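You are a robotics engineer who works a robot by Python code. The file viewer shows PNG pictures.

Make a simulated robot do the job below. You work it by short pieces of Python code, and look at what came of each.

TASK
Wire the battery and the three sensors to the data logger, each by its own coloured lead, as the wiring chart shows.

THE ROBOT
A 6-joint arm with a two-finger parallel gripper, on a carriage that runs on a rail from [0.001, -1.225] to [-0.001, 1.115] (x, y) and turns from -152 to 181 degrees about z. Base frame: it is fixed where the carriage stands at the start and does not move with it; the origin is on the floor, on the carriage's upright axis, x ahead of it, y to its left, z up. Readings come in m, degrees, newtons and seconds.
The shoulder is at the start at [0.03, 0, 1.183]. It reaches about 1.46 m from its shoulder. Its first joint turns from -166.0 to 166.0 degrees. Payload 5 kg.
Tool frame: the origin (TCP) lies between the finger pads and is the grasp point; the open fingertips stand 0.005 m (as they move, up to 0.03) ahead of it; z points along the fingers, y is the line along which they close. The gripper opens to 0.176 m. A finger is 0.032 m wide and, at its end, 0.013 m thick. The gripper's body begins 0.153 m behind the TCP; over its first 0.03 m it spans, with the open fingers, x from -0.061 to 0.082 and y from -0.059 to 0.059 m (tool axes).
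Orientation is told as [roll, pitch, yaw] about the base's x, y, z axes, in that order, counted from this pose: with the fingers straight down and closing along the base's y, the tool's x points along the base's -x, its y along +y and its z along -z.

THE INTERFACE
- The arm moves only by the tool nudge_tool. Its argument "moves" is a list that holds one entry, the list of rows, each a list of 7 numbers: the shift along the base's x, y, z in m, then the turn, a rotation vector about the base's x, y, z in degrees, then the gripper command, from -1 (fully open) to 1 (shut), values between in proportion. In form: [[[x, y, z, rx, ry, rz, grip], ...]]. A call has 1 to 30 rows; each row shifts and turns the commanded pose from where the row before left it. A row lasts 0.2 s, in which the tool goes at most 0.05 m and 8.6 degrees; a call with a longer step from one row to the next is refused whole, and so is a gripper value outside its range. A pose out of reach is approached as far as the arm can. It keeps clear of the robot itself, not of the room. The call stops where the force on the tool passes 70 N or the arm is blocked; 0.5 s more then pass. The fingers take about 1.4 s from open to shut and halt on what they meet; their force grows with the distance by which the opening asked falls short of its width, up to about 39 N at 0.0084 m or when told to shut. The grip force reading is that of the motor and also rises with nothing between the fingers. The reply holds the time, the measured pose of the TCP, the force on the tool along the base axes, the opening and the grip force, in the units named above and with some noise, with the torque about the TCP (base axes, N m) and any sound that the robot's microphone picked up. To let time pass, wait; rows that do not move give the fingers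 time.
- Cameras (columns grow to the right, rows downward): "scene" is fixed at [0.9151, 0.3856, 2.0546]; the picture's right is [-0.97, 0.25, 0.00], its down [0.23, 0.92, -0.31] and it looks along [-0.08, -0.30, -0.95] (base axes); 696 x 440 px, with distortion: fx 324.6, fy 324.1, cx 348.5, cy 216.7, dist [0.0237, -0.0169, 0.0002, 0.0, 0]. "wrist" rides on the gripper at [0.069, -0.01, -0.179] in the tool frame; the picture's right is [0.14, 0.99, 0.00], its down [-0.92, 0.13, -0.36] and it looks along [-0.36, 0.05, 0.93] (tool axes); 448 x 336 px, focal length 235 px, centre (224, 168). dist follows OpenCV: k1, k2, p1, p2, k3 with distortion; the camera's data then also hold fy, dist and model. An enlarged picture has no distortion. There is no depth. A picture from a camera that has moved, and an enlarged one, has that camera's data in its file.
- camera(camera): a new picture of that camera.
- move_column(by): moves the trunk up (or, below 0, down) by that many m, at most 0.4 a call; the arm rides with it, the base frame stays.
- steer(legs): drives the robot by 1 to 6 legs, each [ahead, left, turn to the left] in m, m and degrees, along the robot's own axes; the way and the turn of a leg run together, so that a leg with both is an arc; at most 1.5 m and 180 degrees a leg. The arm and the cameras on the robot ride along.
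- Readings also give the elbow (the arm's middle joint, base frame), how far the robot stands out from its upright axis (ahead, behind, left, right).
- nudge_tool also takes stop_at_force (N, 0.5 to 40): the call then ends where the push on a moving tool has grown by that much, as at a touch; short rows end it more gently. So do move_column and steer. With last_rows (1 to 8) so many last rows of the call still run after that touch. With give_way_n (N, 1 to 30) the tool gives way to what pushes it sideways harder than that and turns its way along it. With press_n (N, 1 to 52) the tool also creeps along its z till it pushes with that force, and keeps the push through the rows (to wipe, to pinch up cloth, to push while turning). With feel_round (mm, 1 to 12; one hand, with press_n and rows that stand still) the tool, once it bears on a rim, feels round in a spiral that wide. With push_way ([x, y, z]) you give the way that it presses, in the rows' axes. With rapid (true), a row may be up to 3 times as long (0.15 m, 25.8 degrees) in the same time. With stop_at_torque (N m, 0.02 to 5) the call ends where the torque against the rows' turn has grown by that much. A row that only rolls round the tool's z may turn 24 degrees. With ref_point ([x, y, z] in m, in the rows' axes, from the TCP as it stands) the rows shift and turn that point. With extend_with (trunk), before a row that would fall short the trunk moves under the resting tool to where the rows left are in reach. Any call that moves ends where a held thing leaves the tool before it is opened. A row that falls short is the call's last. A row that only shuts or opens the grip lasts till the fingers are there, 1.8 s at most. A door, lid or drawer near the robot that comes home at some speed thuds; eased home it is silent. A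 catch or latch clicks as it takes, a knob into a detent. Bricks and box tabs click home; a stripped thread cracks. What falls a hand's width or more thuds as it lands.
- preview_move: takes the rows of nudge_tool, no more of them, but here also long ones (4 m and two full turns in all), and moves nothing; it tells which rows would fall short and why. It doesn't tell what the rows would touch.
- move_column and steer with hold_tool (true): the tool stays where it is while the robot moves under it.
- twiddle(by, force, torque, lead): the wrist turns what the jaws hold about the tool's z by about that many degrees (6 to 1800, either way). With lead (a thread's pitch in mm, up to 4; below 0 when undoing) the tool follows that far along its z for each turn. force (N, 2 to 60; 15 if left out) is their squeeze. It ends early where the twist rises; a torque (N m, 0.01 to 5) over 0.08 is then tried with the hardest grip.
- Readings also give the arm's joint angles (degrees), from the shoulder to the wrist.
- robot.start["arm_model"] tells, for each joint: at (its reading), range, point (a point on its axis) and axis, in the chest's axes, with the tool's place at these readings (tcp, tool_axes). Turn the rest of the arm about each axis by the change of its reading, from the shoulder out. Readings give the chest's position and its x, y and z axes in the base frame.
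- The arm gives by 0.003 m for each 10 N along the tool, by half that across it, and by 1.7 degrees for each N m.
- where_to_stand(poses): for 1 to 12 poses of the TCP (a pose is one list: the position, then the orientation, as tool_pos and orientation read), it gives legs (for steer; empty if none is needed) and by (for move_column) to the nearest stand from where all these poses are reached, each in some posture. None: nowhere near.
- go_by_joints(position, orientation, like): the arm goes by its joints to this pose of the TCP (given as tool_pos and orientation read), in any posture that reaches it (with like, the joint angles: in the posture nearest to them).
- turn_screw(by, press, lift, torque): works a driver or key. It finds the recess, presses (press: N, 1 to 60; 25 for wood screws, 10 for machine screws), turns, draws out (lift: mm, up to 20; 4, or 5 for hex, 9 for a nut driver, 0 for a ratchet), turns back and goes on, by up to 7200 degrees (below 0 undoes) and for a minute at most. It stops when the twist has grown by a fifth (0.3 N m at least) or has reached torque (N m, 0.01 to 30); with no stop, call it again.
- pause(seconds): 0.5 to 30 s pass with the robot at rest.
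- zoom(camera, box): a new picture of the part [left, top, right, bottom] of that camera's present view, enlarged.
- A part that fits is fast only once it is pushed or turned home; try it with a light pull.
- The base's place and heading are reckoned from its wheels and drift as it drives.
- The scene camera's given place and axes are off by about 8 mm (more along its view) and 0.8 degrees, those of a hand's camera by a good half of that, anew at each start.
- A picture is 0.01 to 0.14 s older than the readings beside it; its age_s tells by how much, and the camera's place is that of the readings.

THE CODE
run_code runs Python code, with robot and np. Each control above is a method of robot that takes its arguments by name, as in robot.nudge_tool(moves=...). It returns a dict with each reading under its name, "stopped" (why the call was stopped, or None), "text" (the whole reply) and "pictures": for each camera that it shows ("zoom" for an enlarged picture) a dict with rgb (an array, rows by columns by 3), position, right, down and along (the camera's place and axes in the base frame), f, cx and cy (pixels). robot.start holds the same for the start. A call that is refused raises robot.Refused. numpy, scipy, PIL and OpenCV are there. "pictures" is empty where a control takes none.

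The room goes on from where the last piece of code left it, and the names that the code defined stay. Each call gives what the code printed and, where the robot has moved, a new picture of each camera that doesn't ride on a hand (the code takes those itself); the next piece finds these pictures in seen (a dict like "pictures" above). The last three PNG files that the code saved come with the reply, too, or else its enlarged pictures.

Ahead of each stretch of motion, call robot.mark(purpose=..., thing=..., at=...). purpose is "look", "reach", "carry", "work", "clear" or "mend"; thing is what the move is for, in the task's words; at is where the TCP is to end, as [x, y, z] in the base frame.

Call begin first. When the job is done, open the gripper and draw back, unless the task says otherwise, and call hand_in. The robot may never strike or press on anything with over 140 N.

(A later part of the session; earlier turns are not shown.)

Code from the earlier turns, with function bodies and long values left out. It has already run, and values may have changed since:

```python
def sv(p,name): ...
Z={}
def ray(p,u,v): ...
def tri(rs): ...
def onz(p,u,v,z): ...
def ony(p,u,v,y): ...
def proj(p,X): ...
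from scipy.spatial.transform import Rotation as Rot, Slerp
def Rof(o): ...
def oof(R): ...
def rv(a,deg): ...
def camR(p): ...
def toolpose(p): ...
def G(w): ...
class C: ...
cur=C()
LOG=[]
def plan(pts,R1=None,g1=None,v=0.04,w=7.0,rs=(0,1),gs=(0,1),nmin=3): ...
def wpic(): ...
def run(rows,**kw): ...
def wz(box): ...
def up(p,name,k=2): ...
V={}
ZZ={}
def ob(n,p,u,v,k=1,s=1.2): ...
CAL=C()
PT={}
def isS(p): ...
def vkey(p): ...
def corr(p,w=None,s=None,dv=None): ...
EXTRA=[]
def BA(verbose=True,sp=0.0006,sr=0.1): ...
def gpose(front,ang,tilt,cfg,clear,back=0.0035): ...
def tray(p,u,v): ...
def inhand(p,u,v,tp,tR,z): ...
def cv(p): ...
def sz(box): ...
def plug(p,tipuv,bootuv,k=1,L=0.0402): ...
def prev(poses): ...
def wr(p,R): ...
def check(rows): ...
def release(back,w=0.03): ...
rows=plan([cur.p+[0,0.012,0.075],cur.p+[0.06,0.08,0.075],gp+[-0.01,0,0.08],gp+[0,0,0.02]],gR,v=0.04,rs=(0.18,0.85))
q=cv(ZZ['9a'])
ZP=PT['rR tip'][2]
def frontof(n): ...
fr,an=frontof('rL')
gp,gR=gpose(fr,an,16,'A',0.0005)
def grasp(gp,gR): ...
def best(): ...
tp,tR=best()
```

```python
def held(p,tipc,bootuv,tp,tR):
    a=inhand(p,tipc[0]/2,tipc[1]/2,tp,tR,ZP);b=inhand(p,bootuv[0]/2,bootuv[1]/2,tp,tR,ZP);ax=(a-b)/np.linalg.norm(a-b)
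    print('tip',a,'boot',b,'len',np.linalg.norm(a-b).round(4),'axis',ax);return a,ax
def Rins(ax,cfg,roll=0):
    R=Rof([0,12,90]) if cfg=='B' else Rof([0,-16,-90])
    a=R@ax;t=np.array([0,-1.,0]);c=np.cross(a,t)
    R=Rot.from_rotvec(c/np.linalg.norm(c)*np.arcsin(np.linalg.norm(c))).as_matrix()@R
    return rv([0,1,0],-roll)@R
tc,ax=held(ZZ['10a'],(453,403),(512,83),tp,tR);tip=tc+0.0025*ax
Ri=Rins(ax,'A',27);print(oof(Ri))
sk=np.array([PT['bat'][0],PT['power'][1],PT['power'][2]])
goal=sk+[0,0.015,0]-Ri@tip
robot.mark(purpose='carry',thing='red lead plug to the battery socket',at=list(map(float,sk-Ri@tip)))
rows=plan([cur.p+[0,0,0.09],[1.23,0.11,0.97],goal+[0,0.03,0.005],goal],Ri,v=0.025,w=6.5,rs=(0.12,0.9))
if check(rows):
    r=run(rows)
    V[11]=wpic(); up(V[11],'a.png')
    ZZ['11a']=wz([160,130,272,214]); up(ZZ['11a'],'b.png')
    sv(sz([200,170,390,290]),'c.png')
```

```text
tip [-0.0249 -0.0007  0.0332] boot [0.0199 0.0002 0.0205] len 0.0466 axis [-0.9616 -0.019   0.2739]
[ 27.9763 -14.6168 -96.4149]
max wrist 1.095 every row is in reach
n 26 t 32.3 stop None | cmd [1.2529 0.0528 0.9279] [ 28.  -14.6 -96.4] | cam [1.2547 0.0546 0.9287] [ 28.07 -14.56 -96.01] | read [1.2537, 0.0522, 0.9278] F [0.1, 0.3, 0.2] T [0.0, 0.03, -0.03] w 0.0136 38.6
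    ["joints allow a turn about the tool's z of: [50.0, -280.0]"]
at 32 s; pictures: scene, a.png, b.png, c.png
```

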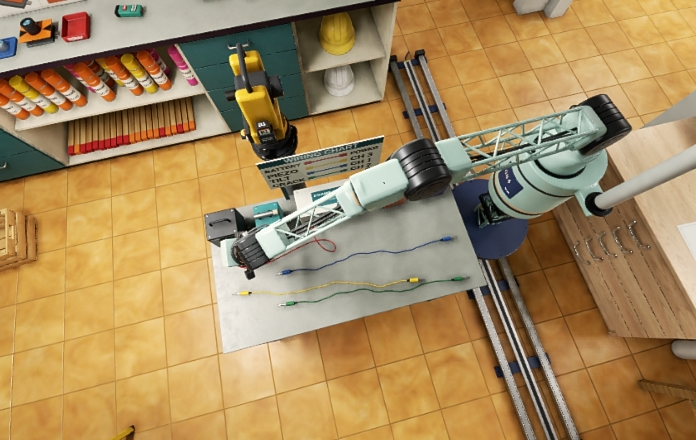

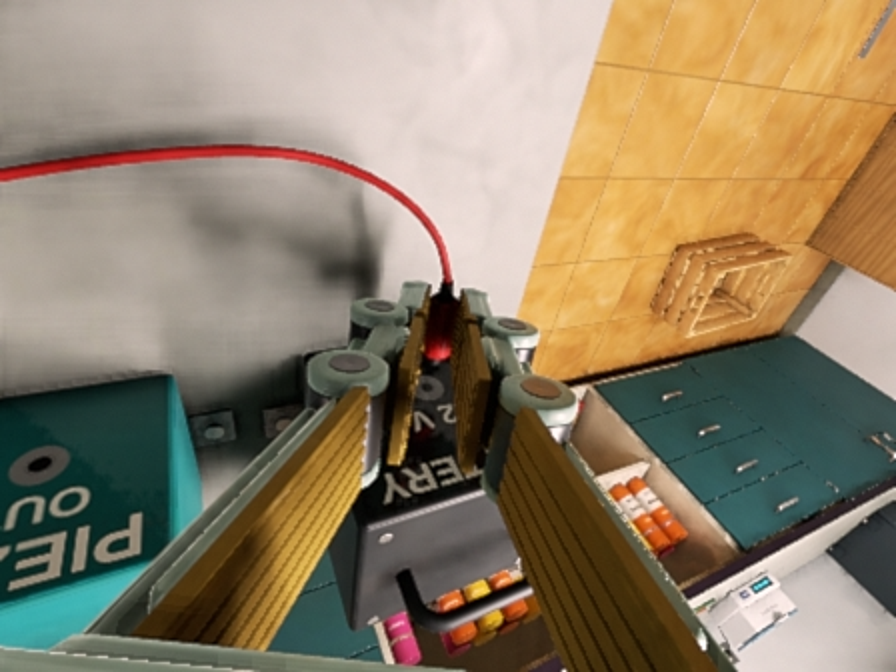

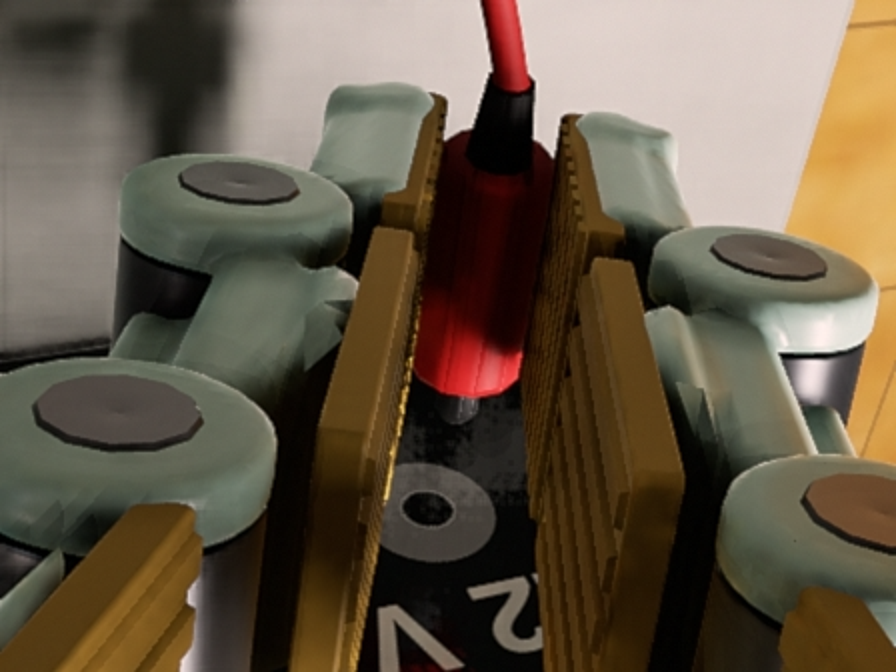

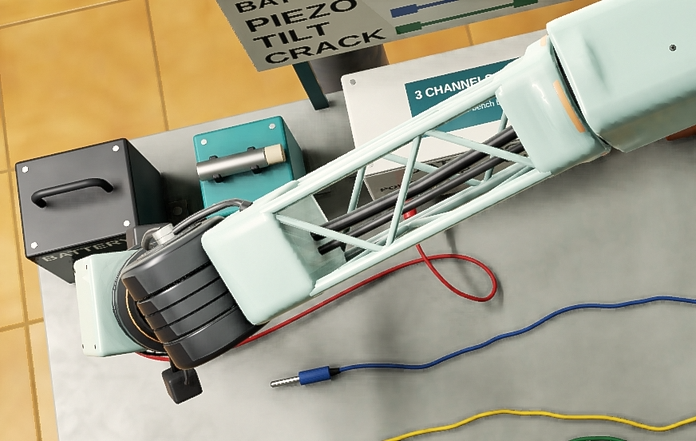

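```python
ob('bat',ZZ['11a'],429,511,2,1.0);ob('piezo',V[11],39,465,2,.6)
EXTRA.append(lambda P:[(P[n][2]-P['power'][2])/0.002 for n in ['bat','piezo','tilt','crack'] if n in P])
BA(verbose=['bat','power','piezo','rR tip','crack'],sp=0.0007,sr=0.15);ZP=PT['rR tip'][2]
tc0,ax0=held(ZZ['10a'],(453,403),(512,83),tp,tR)
def slip(p,uv,ref):
    """point on the pixel's ray at the same tool z as ref"""
    o,d=tray(p,uv[0]/2,uv[1]/2);return o+d*(ref[2]-o[2])/d[2]
def offset(p,suv,tipT,yface):
    """socket minus pin tip in base axes, from one picture"""
    o,d=tray(p,suv[0]/2,suv[1]/2);P,R=best();s=(yface-(P+R@o)[1])/(R@d)[1]
    return R@(o+s*d-tipT)
tc=slip(ZZ['11a'],(458,404),tc0);b=slip(ZZ['11a'],(512,83),tc0-0.0466*ax0);ax=(tc-b)/np.linalg.norm(tc-b);tip=tc+0.0025*ax
print(tip,ax,best()[1]@ax,offset(ZZ['11a'],(429,511),tip,PT['bat'][1]))
```

```text
mount(tool) [ 0.0027  0.0022 -0.0028] [-0.0216  0.3694 -0.3361] sd [0.0005 0.0009 0.0016] [0.1389 0.1121 0.0839]
scene [ 0.0082 -0.0026 -0.0061] [ 0.4418 -0.2931 -0.1985]
finger [0.0159 0.0002] {'open': np.float64(0.0006), '36': np.float64(0.0259)} [0.002  0.0022]
crack [0.4752 0.0022 0.906 ] [0.0012 0.0007 0.0029]
rR tip [0.5371 0.0682 0.8692] [0.0008 0.0005 0.0021]
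bat [1.2651 0.0022 0.9058] [0.0011 0.0007 0.0021]
piezo [1.104  0.0022 0.9055] [0.0008 0.0007 0.0021]
power [0.9596 0.0022 0.906 ] [0.0006 0.0006 0.0023]
rms 0.38101037962551637 bad []
fres [ 0.1  0.9  0.1  0.  -1.5  0.2  0.6  0.2  0.1  0.1  0.4 -0.4 -0.1  0.1 -0.2 -0.3  0.5  0.3  0.2 -0.5  0.1  0.4]
dv [0.0005 0.0003 0.0007]
tip [-0.025  -0.0007  0.0324] boot [0.0199 0.0001 0.0196] len 0.0467 axis [-0.9616 -0.019   0.2739]
[-0.0275 -0.0001  0.0331] [-0.9619 -0.0054  0.2734] [ 0.0155 -0.9999  0.0051] [-0.0014 -0.0155  0.0002]
at 32 s; pictures: none, as the robot has not moved
```

```python
def insert(off,tipT,ax,depth,thing,F=22,over=0.007,gap=0.003,fix=True):
    P,R=best();a=R@ax;c=np.cross(a,[0,-1.,0]) if fix else np.zeros(3)
    dR=Rot.from_rotvec(c).as_matrix();sh=np.array(off)+[0,gap,0]-(dR@R@tipT-R@tipT)
    home=cur.p+sh+[0,-gap-depth,0]
    robot.mark(purpose='work',thing=thing,at=list(map(float,home)))
    n0=max(2,int(np.ceil(np.linalg.norm(sh)/0.005)));rows=[[*(sh/n0),*(np.degrees(c)/n0),1.0]]*n0
    if depth>0.015: rows+=[[0,-0.002,0,0,0,0,1.0]]*4+[[0,-(gap+depth-0.008-0.008)/4,0,0,0,0,1.0]]*4;L=0.008+over
    else: L=gap+depth+over
    n=int(np.ceil(L/0.002));rows+=[[0,-L/n,0,0,0,0,1.0]]*n
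    r=run([list(map(float,x)) for x in rows],stop_at_force=F)
    print('home',home,'short by',(cur.mp[1]+r['tool_pos'][1])/2-home[1]);return r
off=offset(ZZ['11a'],(429,511),tip,PT['bat'][1])
r=insert(off,tip,ax,0.0095,'red lead plug into the battery socket')
ZZ['12a']=wz([160,130,272,214]); up(ZZ['12a'],'b.png')
```

```text
n 13 t 35.2 stop None | cmd [1.252  0.0209 0.9282] [ 27.9 -14.3 -97.3] | cam [1.2537 0.0275 0.9297] [ 28.22 -13.63 -96.71] | read [1.2542, 0.0281, 0.929] F [0.0, 11.5, -0.2] T [0.29, 0.05, 0.17] w 0.0136 38.6
    ["joints allow a turn about the tool's z of: [50.0, -280.0]", 'heard: snap']
home [1.252  0.0279 0.9282] short by -5.970667831444246e-05
at 35 s; pictures: scene, b.png
```

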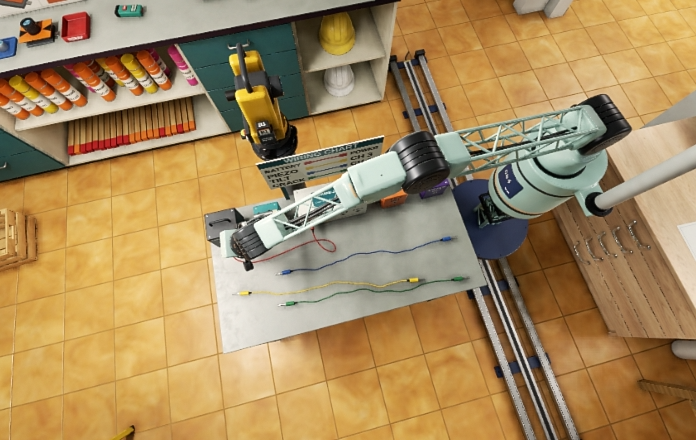

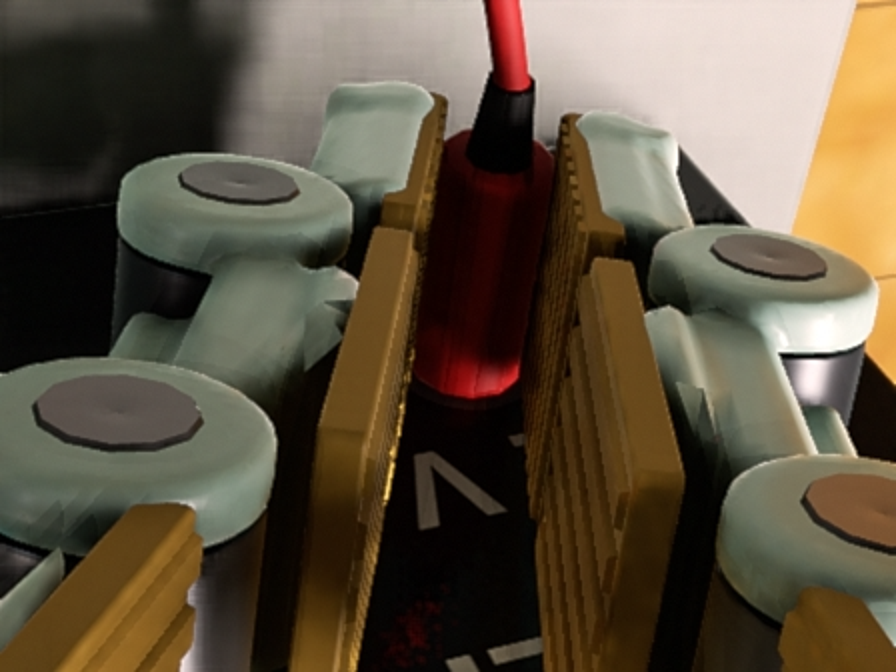

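```python
robot.mark(purpose='clear',thing='red lead plug in the battery socket',at=list(map(float,cur.p+[0,0.0065,0])))
r=release(0.0065)
fr,an=frontof('bL');gp,gR=gpose(fr,an,14,'A',0.0005);print(fr,an,gp)
robot.mark(purpose='reach',thing='blue lead, far plug',at=list(map(float,gp)))
u=-cur.R[:,2]
rows=plan([cur.p+0.085*u,cur.p+[-0.07,0.08,0.085],gp+[0,0,0.10],gp+[0,0,0.025]],gR,v=0.035,rs=(0.2,0.88))
if check(rows):
    r=run(rows)
    V[13]=wpic(); up(V[13],'a.png')
    ZZ['13a']=wz([160,115,272,199]); up(ZZ['13a'],'b.png')
    sv(sz([200,170,390,290]),'c.png')
```

```text
n 2 t 36.0 stop None | cmd [1.252  0.0274 0.9282] [ 27.9 -14.3 -97.3] | cam [1.2549 0.0284 0.9274] [ 28.1  -14.17 -97.19] | read [1.2534, 0.0285, 0.9274] F [-0.7, -0.4, -0.8] T [0.02, -0.01, 0.01] w 0.0297 0.1
    ["joints allow a turn about the tool's z of: [50.0, -280.0]"]
[1.1039 0.156  0.869 ] -1.6557965721152328 [1.0776 0.1567 0.8933]
max wrist 1.082 every row is in reach
n 22 t 40.9 stop None | cmd [1.0776 0.1567 0.9183] [  0.  -14.   -1.7] | cam [1.0787 0.1578 0.918 ] [ -0.   -13.69  -1.54] | read [1.078, 0.1584, 0.9191] F [0.3, 0.2, -0.4] T [0.06, 0.0, 0.02] w 0.0297 0.1
    ["joints allow a turn about the tool's z of: [150.0, -180.0]"]
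at 41 s; pictures: scene, a.png, b.png, c.png
```

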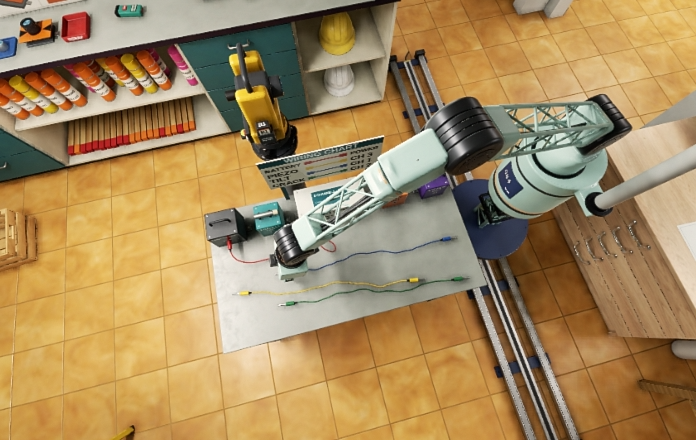

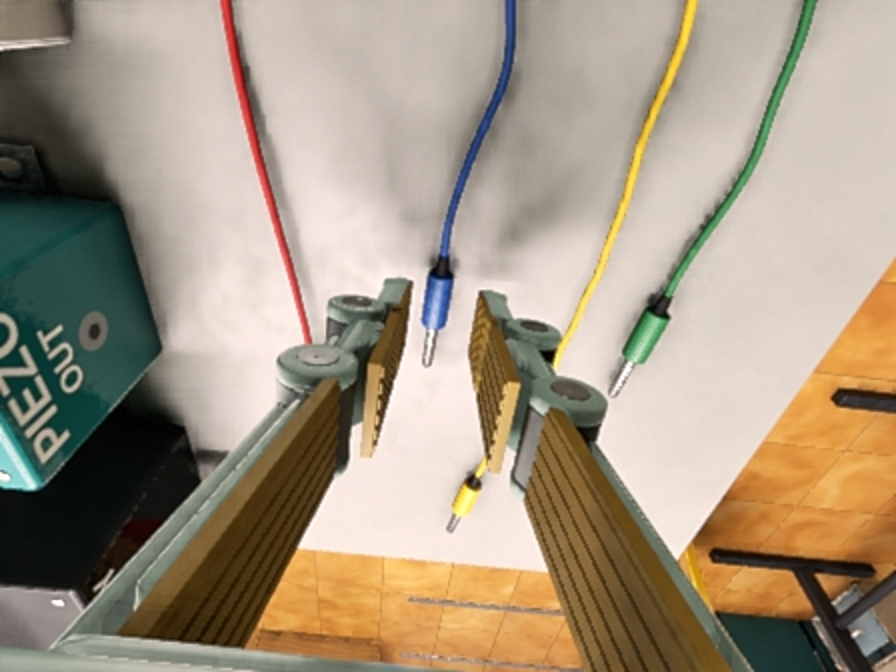

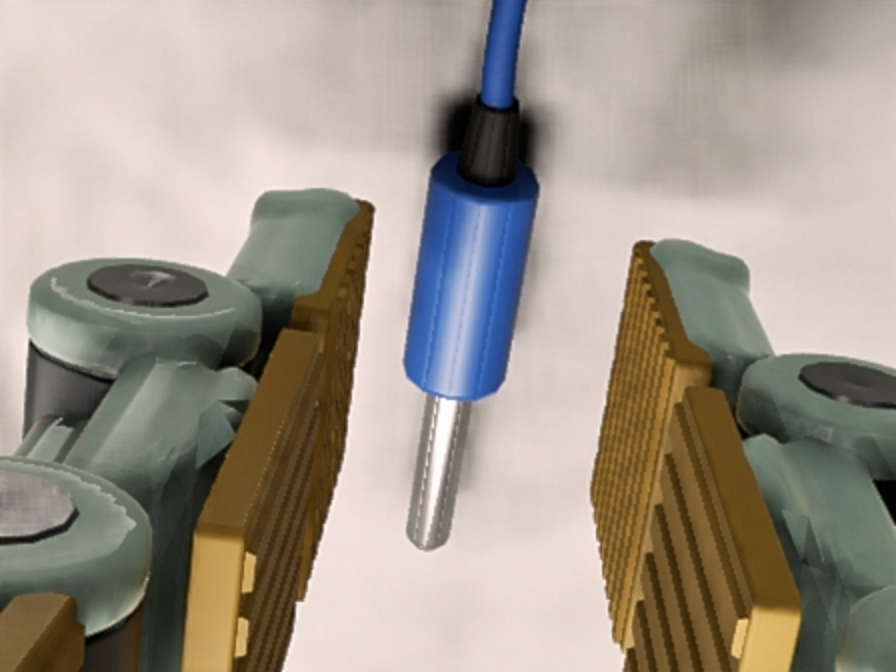

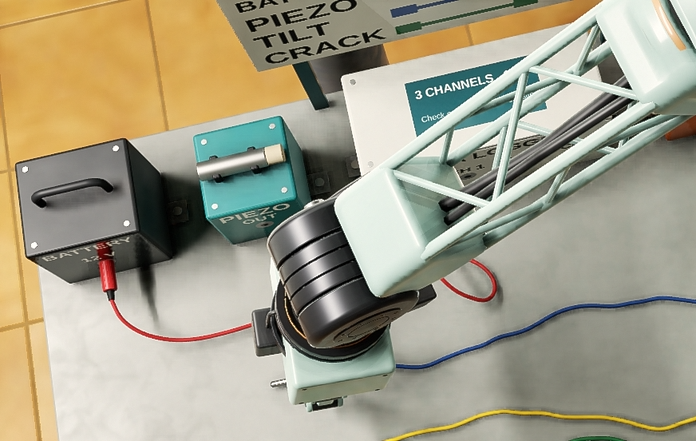

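```python
def relplug(p,tipuv,bootuv):
    R=best()[1];P=cur.p.copy();P[2]=best()[0][2]
    a=P+R@inhand(p,tipuv[0]/2,tipuv[1]/2,P,R,ZP);b=P+R@inhand(p,bootuv[0]/2,bootuv[1]/2,P,R,ZP);d=(a-b)/np.linalg.norm(a-b)
    an=np.degrees(np.arctan2(d[1],d[0]));print('tip',a,'boot',b,'len',np.linalg.norm(a-b).round(4),'ang',an.round(1));return b+0.0402*d,an
ob('bL tip',ZZ['13a'],427,545,2,1.5);ob('bL boot',ZZ['13a'],498,100,2,1.2);ob('piezo',V[13],93,331,2,.5);ob('gL tip',V[13],613,396,2,.7);ob('yL tip',V[13],449,531,2,.7)
ob('gL boot',Z['d'],527,387);ob('gL boot',V[13],669,295,2,.6);ob('gL boot',V[9],866,249,2,.8);ob('yL boot',Z['d'],195,313);ob('yL boot',V[13],478,474,2,.8)
fr,an=relplug(ZZ['13a'],(429,531),(498,100))
gp,gR=gpose(fr,an,14,'A',0.0003);print(gp)
r=grasp(gp,gR);tp,tR=best()
ZZ['14a']=wz([160,130,272,214]); up(ZZ['14a'],'b.png')
```

```text
tip [1.1301 0.1522 0.8692] boot [1.063  0.1547 0.8692] len 0.0672 ang -2.1
[1.0769 0.1542 0.8931]
n 7 t 42.8 stop None | cmd [1.0769 0.1542 0.8931] [ -0.  -14.   -2.1] | cam [1.0791 0.1561 0.8922] [  0.1  -13.56  -2.09] | read [1.0788, 0.1545, 0.8927] F [0.5, 0.4, 0.4] T [0.03, 0.03, 0.03] w 0.0141 38.2
    ['mean force: [0.12, -0.15, -0.04]', "joints allow a turn about the tool's z of: [150.0, -180.0]"]
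at 43 s; pictures: scene, b.png
```

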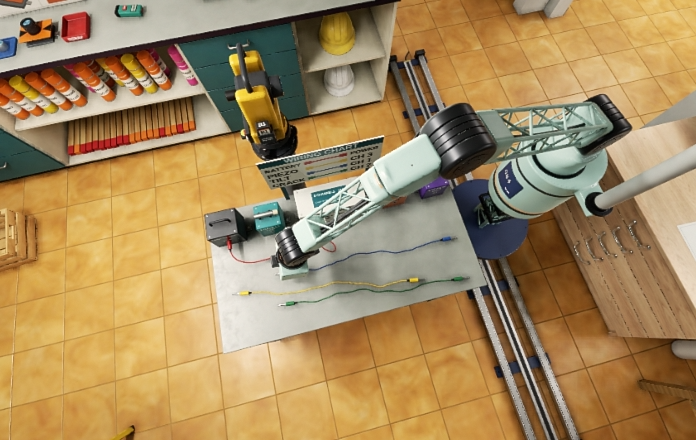

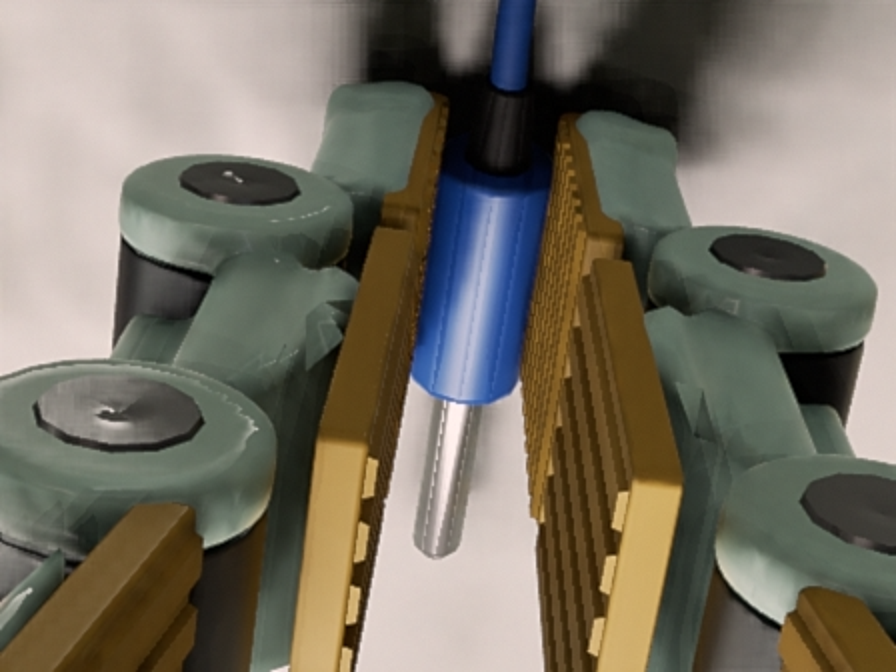

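```python
tc0,ax0=held(ZZ['14a'],(436,539),(510,87),tp,tR);tip=tc0+0.0029*ax0
Ri=Rins(ax0,'A',0);print(oof(Ri))
sk=PT['ch1'].copy();goal=sk+[0,0.012,0]-Ri@tip
robot.mark(purpose='carry',thing='blue lead plug to the logger CH 1 socket',at=list(map(float,sk-Ri@tip)))
rows=plan([cur.p+[-0.005,0,0.07],[1.03,0.09,0.975],[0.9,0.08,0.985],goal],Ri,v=0.025,w=7,rs=(0.04,0.55))
if check(rows):
    r=run(rows)
    V[15]=wpic(); up(V[15],'a.png')
    ZZ['15a']=wz([160,140,272,224]); up(ZZ['15a'],'b.png')
    sv(sz([220,160,480,325]),'c.png')
```

```text
tip [-0.0459 -0.0003  0.0355] boot [ 0.0194 -0.      0.0195] len 0.0673 axis [-0.9715 -0.0036  0.2372]
[  0.0043 -13.7191 -89.7933]
max wrist 0.982 every row is in reach
n 27 t 48.6 stop None | cmd [0.8947 0.0701 0.9296] [  0.  -13.7 -89.8] | cam [0.8965 0.0722 0.9288] [ -0.11 -13.6  -89.57] | read [0.8957, 0.0724, 0.9283] F [0.5, -0.1, -0.7] T [0.03, -0.01, -0.01] w 0.0141 38.7
    ["joints allow a turn about the tool's z of: [60.0, -280.0]"]
at 49 s; pictures: scene, a.png, b.png, c.png
```

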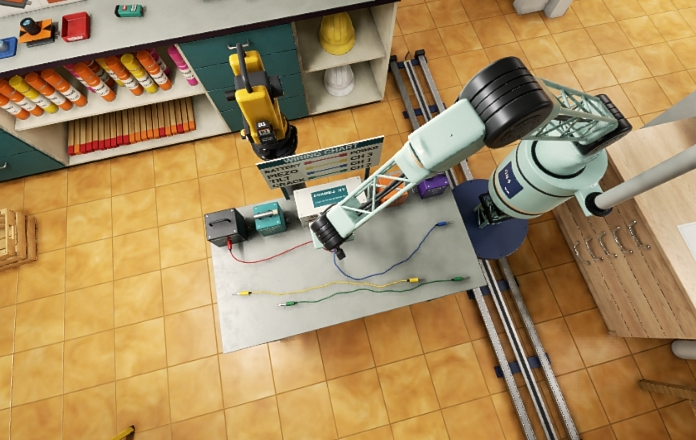

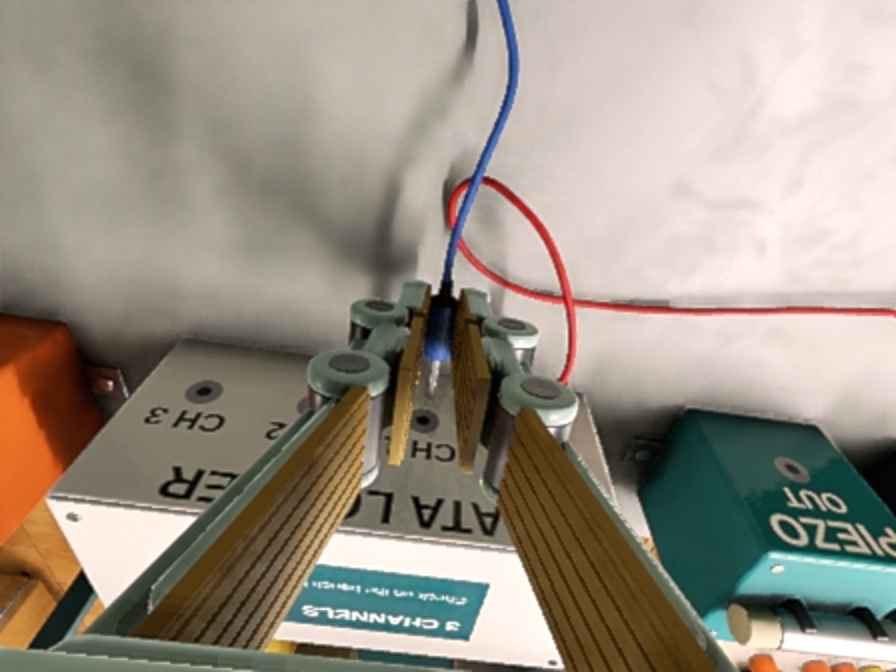

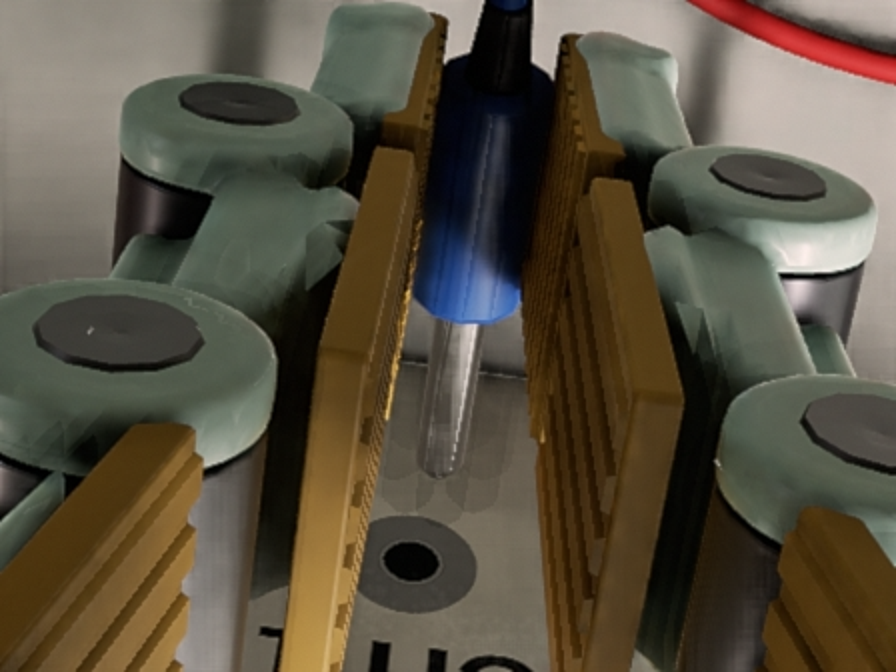

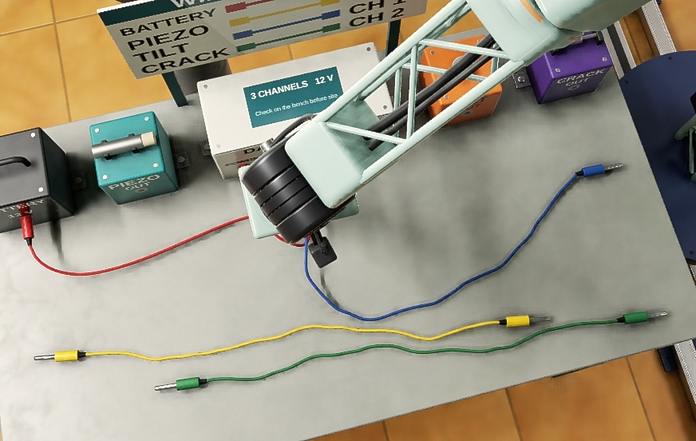

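```python
ob('ch1',ZZ['15a'],412,564,2,1.0);ob('ch3',V[15],204,391,2,.5);ob('piezo',V[15],791,469,2,.5)
BA(verbose=['bat','power','piezo','ch1','ch2','ch3','rR tip','crack','yL tip','yL boot','gL tip','gL boot'],sp=0.0007,sr=0.15);ZP=PT['rR tip'][2]
print(CAL.dv[vkey(V[15])])
cur.p=cur.p+[0.0015,0.0014,-0.0005];tp=tp+[0.0007,0.0007,-0.0003]
tc0,ax0=held(ZZ['14a'],(436,539),(510,87),tp,tR)
def retip(p,tuv,buv,tc0,ax0,L=0.0672,r=0.0029):
    tc=slip(p,tuv,tc0);b=slip(p,buv,tc0-L*ax0);ax=(tc-b)/np.linalg.norm(tc-b);return tc+r*ax,ax
tip,ax=retip(ZZ['15a'],(440,459),(510,7),tc0,ax0)
off=offset(ZZ['15a'],(412,564),tip,PT['ch1'][1]);P,R=best()
print(tip,R@ax,off,PT['ch1']-(P+R@tip))
```

```text
mount(tool) [ 0.0026  0.0022 -0.0028] [-0.0037  0.3851 -0.3422] sd [0.0004 0.0009 0.0015] [0.1277 0.0989 0.0764]
scene [ 0.0071 -0.0023 -0.0058] [ 0.4592 -0.2496 -0.189 ]
finger [0.0159 0.0002] {'open': np.float64(0.0007), '36': np.float64(0.026)} [0.0019 0.0022]
crack [0.4755 0.0022 0.9065] [0.0011 0.0006 0.0027]
rR tip [0.5372 0.0681 0.8691] [0.0008 0.0005 0.002 ]
bat [1.2649 0.0022 0.9062] [0.0011 0.0006 0.002 ]
piezo [1.104  0.0022 0.9061] [0.0007 0.0006 0.002 ]
power [0.9597 0.0022 0.9066] [0.0005 0.0006 0.002 ]
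ch1 [0.8949 0.0022 0.9067] [0.0005 0.0006 0.002 ]
ch2 [0.8369 0.0022 0.9066] [0.0006 0.0006 0.0021]
ch3 [0.7792 0.0022 0.9065] [0.0007 0.0006 0.0021]
gL tip [1.1402 0.2641 0.8692] [0.0008 0.0007 0.002 ]
yL tip [1.2912 0.1859 0.869 ] [0.0012 0.0007 0.002 ]
gL boot [1.0713 0.2715 0.8691] [0.0007 0.0007 0.002 ]
yL boot [1.2224 0.1977 0.869 ] [0.0011 0.0008 0.002 ]
rms 0.3797958604094046 bad []
fres [ 0.1  0.9  0.1  0.  -1.5  0.2  0.6  0.2  0.2  0.1  0.5 -0.3 -0.1  0.1 -0.2 -0.3  0.5  0.3  0.3 -0.5  0.1  0.4]
dv [0.0006 0.0005 0.0006]
[-0.0003  0.     -0.0003  0.0009  0.0016  0.0001]
tip [-0.0458 -0.0003  0.0353] boot [ 0.0195 -0.      0.0193] len 0.0672 axis [-0.9715 -0.0034  0.2372]
[-0.0485  0.0003  0.0359] [ 0.0087 -1.     -0.0012] [-0.0015 -0.0141  0.0025] [-0.0017 -0.0141  0.0013]
at 49 s; pictures: none, as the robot has not moved
```

```python
r=insert([-0.0016,-0.0141,0.002],tip,ax,0.03,'blue lead plug into the logger CH 1 socket',F=20)
ZZ['16a']=wz([160,130,272,214]); up(ZZ['16a'],'b.png')
```

```text
n 19 t 52.5 stop None | cmd [0.895  0.0204 0.931 ] [  0.  -13.8 -90.3] | cam [0.8965 0.0269 0.9305] [ -0.1  -12.95 -90.07] | read [0.8937, 0.0254, 0.9305] F [0.0, 12.1, -2.1] T [0.32, -0.03, 0.01] w 0.0141 38.0
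    ["joints allow a turn about the tool's z of: [60.0, -280.0]", 'heard: snap']
home [0.895  0.0274 0.931 ] short by -0.0012837085121248266
at 53 s; pictures: scene, b.png
```

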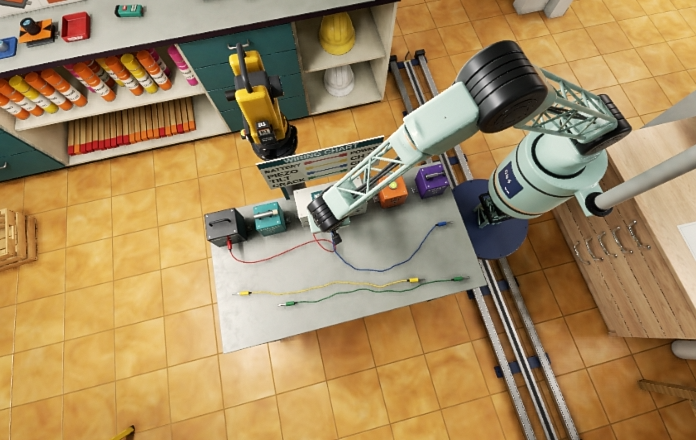

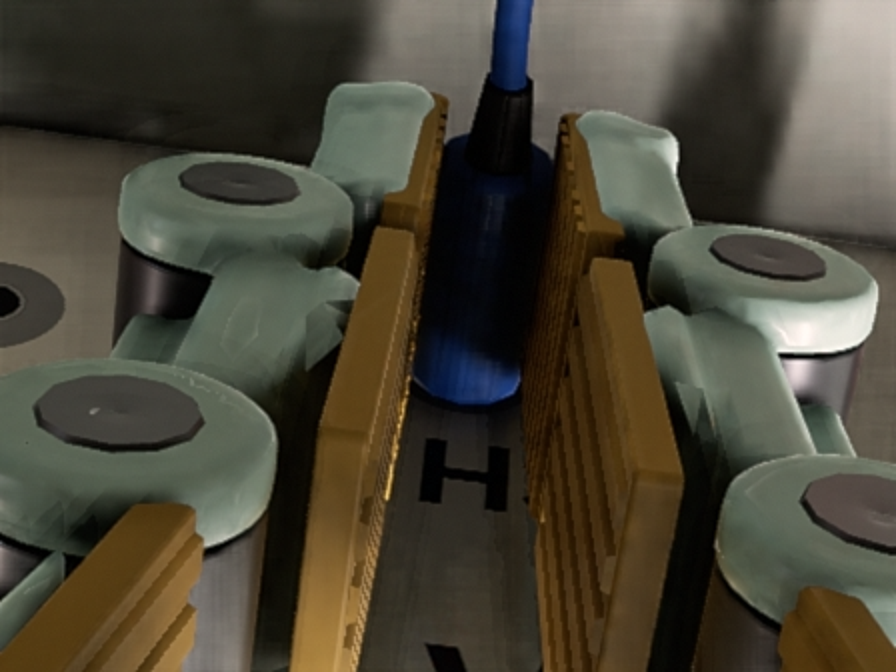

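```python
Z['h']=sz([385,195,480,255]); sv(Z['h'],'a.png')
```

```text
at 53 s; pictures: a.png
```

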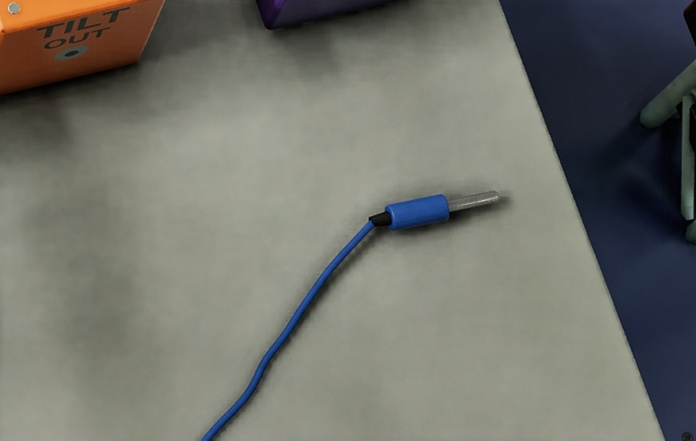

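```python
fr,an=plug(corr(Z['h']),(499,196),(370,221))
robot.mark(purpose='clear',thing='blue lead plug in the logger CH 1 socket',at=list(map(float,cur.p+[0,0.006,0])))
r=release(0.006)
gp,gR=gpose(fr,an,12,'B',0.0005);print(fr,an,gp)
robot.mark(purpose='reach',thing='blue lead, other plug',at=list(map(float,gp)))
u=-cur.R[:,2]
rows=plan([cur.p+0.09*u,cur.p+[-0.1,0.09,0.085],gp+[0.01,0,0.11],gp+[0,0,0.025]],gR,v=0.042,rs=(0.14,0.88))
if check(rows):
    r=run(rows)
    V[17]=wpic(); up(V[17],'a.png')
    ZZ['17a']=wz([170,90,282,174]); up(ZZ['17a'],'b.png')
    sv(sz([220,160,480,325]),'c.png')
```

```text
tip [0.4321 0.1207 0.8691] boot [0.502  0.1173 0.8691] len 0.07 ang 177.2
n 2 t 53.4 stop None | cmd [0.895  0.0264 0.931 ] [  0.  -13.8 -90.3] | cam [0.8942 0.0263 0.9297] [  0.3  -13.61 -90.76] | read [0.8941, 0.0259, 0.9317] F [-0.1, 0.7, 0.1] T [0.01, 0.02, 0.02] w 0.0295 0.5
    ["joints allow a turn about the tool's z of: [60.0, -280.0]"]
[0.4619 0.1192 0.8691] 177.2045589063259 [0.4872 0.118  0.893 ]
max wrist 0.875 every row is in reach
n 20 t 57.9 stop None | cmd [0.4872 0.118  0.918 ] [-0.  12.  -2.8] | cam [0.4862 0.12   0.9171] [ 0.27 12.25 -2.71] | read [0.4864, 0.1178, 0.9167] F [-0.1, 0.2, 0.6] T [-0.03, 0.0, 0.01] w 0.0294 0.1
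    ["joints allow a turn about the tool's z of: [160.0, -180.0]"]
at 58 s; pictures: scene, a.png, b.png, c.png
```

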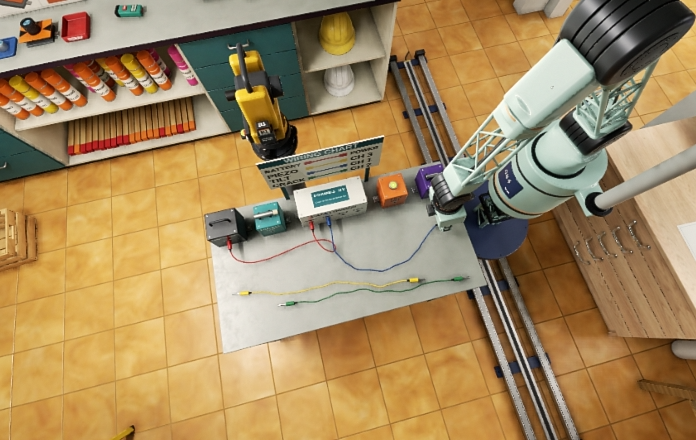

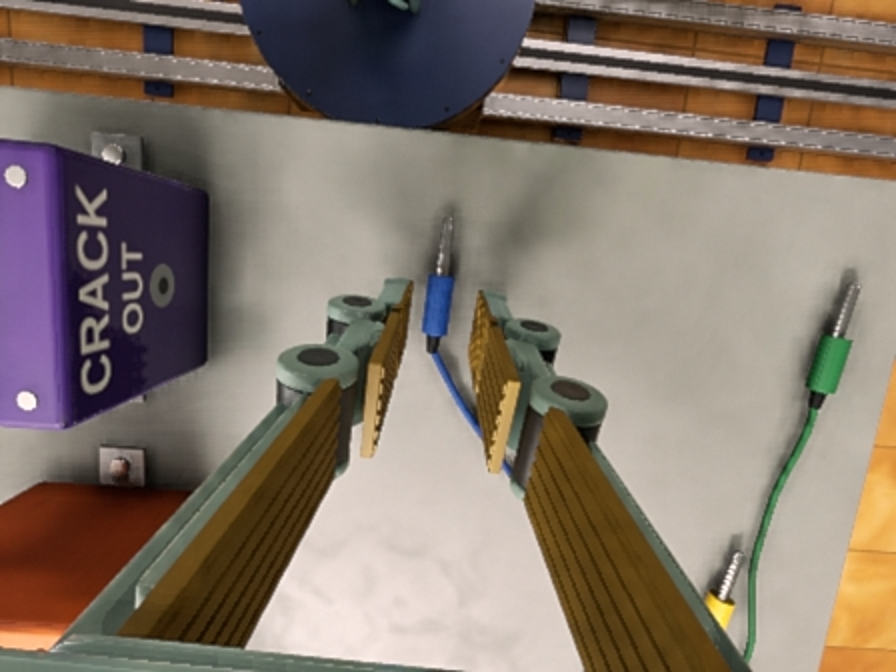

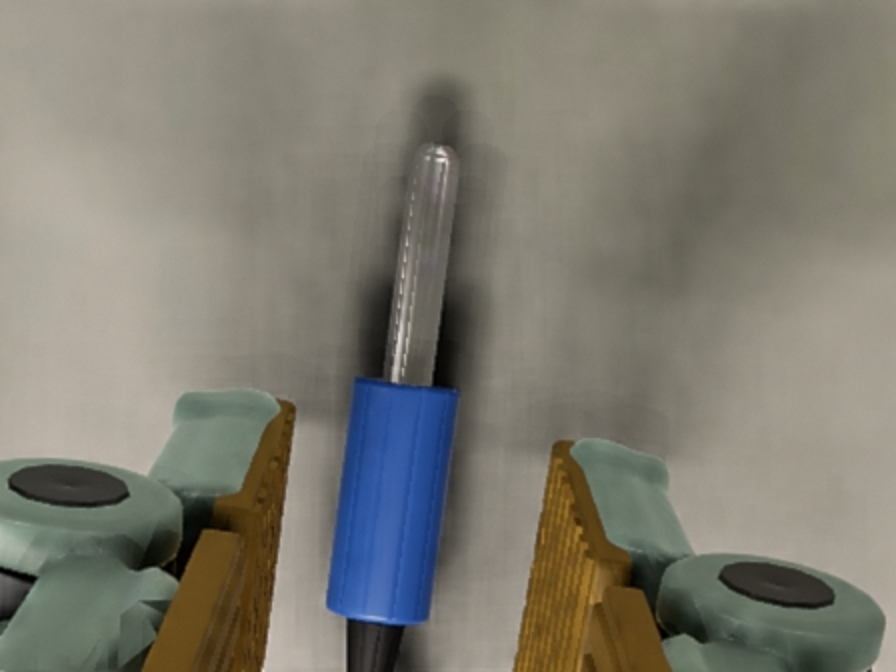

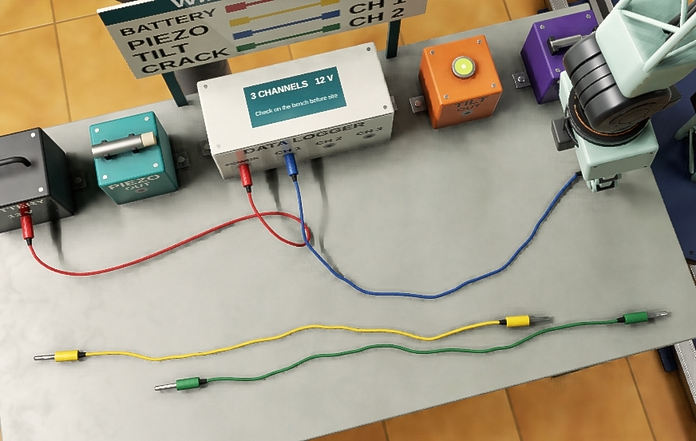

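```python
for n,u,v in [('crack',162,286),('pur -x +y',16,176),('pur +x +y',27,400),('or tab',121,467),('gR tip',857,283),('gR boot',814,408),('yR tip',741,551)]: ob(n,V[17],u,v,2,0.5)
ob('gR tip',Z['f'],621,200);ob('gR boot',Z['f'],483,220);ob('gR tip',V[1],885,138,2,.7);ob('gR boot',V[1],848,247,2,.7)
fr,an=relplug(ZZ['17a'],(436,167),(370,687))
P,R=best();print(P+R@inhand(ZZ['17a'],407/2,384/2,P,R,ZP),fr)
gp,gR=gpose(fr,an,12,'B',0.0008);print(gp)
r=grasp(gp,gR);tp,tR=best()
ZZ['18a']=wz([170,97,282,181]); up(ZZ['18a'],'b.png')
BA(verbose=['bat','power','piezo','ch1','ch2','ch3','rR tip','crack','bubble','yR tip','yR boot','gR tip','gR boot'],sp=0.0007,sr=0.15);ZP=PT['rR tip'][2]
print(ony(corr(Z['c']),217,348,PT['power'][1]),ony(corr(Z['c']),511,278,PT['power'][1]))
```

```text
tip [0.4359 0.1184 0.8691] boot [0.5025 0.1159 0.8691] len 0.0667 ang 177.8
[0.4625 0.1177 0.8691] [0.4623 0.1174 0.8691]
[0.4877 0.1164 0.8933]
n 7 t 59.9 stop None | cmd [0.4877 0.1164 0.8933] [ 0.  12.  -2.2] | cam [0.4861 0.1181 0.894 ] [ 0.31 12.42 -2.24] | read [0.4858, 0.1157, 0.8932] F [0.1, -0.8, -0.6] T [-0.02, -0.01, 0.01] w 0.0135 38.7
    ['mean force: [0.04, -0.22, 0.05]', "joints allow a turn about the tool's z of: [160.0, -180.0]"]
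mount(tool) [ 0.0027  0.0023 -0.0027] [-0.0238  0.3636 -0.3434] sd [0.0004 0.0008 0.0015] [0.119  0.094  0.0718]
scene [ 0.0067 -0.0026 -0.006 ] [ 0.4491 -0.2291 -0.196 ]
finger [0.0159 0.0002] {'open': np.float64(0.0007), '36': np.float64(0.0259)} [0.0019 0.0021]
bubble [ 0.6357 -0.0435  0.9699] [0.0006 0.0005 0.0018]
crack [0.4756 0.0021 0.907 ] [0.0008 0.0005 0.002 ]
rR tip [0.5372 0.068  0.8693] [0.0007 0.0005 0.0019]
yR tip [0.6022 0.3035 0.869 ] [0.0008 0.0007 0.0019]
yR boot [0.6714 0.2921 0.8692] [0.0007 0.0007 0.0019]
bat [1.2649 0.0022 0.9062] [0.001  0.0006 0.0019]
piezo [1.1041 0.0022 0.9061] [0.0007 0.0005 0.0019]
power [0.9597 0.0022 0.9066] [0.0005 0.0005 0.0019]
ch1 [0.8949 0.0021 0.9067] [0.0005 0.0005 0.0019]
ch2 [0.837  0.0021 0.9066] [0.0006 0.0005 0.0019]
ch3 [0.7792 0.0022 0.9065] [0.0007 0.0006 0.0019]
gR tip [0.446  0.3357 0.8695] [0.0009 0.0008 0.002 ]
gR boot [0.5149 0.3281 0.8693] [0.0008 0.0008 0.002 ]
rms 0.3998572775573721 bad []
fres [ 0.1  0.9  0.1 -0.  -1.5  0.2  0.6  0.2  0.2  0.1  0.5 -0.3 -0.1  0.1 -0.2 -0.3  0.5  0.3  0.3 -0.5  0.1  0.4]
dv [0.0006 0.0005 0.0008]
[0.6356 0.0022 0.9058] [0.4755 0.0022 0.9063]
at 60 s; pictures: scene, b.png
```

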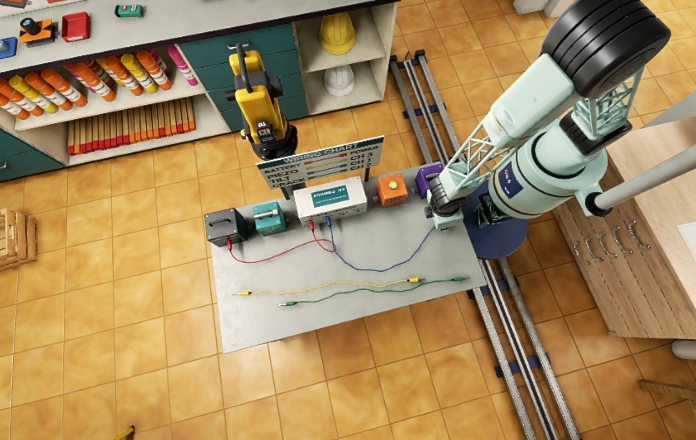

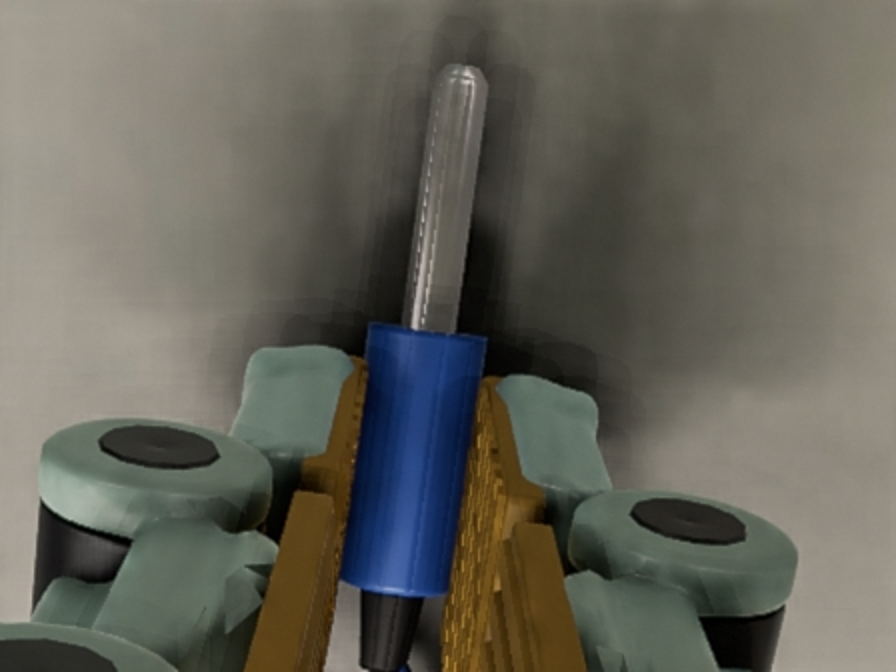

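```python
tc0,ax0=held(ZZ['18a'],(460,90),(382,668),tp,tR);tip=tc0+0.0029*ax0
Ri=Rins(ax0,'B',0);print(oof(Ri))
sk=np.array([0.6356,0.0022,0.9064]);goal=sk+[0,0.025,0]-Ri@tip
robot.mark(purpose='carry',thing='blue lead plug to the tilt sensor socket',at=list(map(float,sk-Ri@tip)))
rows=plan([cur.p+[0.005,-0.005,0.055],[0.57,0.085,0.945],goal],Ri,v=0.022,w=7,rs=(0.1,0.9))
if check(rows):
    r=run(rows)
    V[19]=wpic(); up(V[19],'a.png')
    ZZ['19a']=wz([170,62,282,146]); up(ZZ['19a'],'b.png')
    sv(sz([220,160,480,325]),'c.png')
```

```text
tip [ 0.0458 -0.0004  0.0347] boot [-0.0196 -0.0001  0.0205] len 0.0668 axis [ 0.9771 -0.0054  0.2126]
[-0.0007 12.2733 89.6929]
max wrist 0.629 every row is in reach
n 19 t 64.2 stop None | cmd [0.6354 0.0822 0.9306] [-0.  12.3 89.7] | cam [0.6338 0.0834 0.9305] [-0.01 12.74 89.5 ] | read [0.6347, 0.0832, 0.931] F [0.6, 0.0, 0.1] T [0.05, 0.01, 0.02] w 0.0135 38.3
    ["joints allow a turn about the tool's z of: [220.0, -120.0]"]
at 64 s; pictures: scene, a.png, b.png, c.png
```

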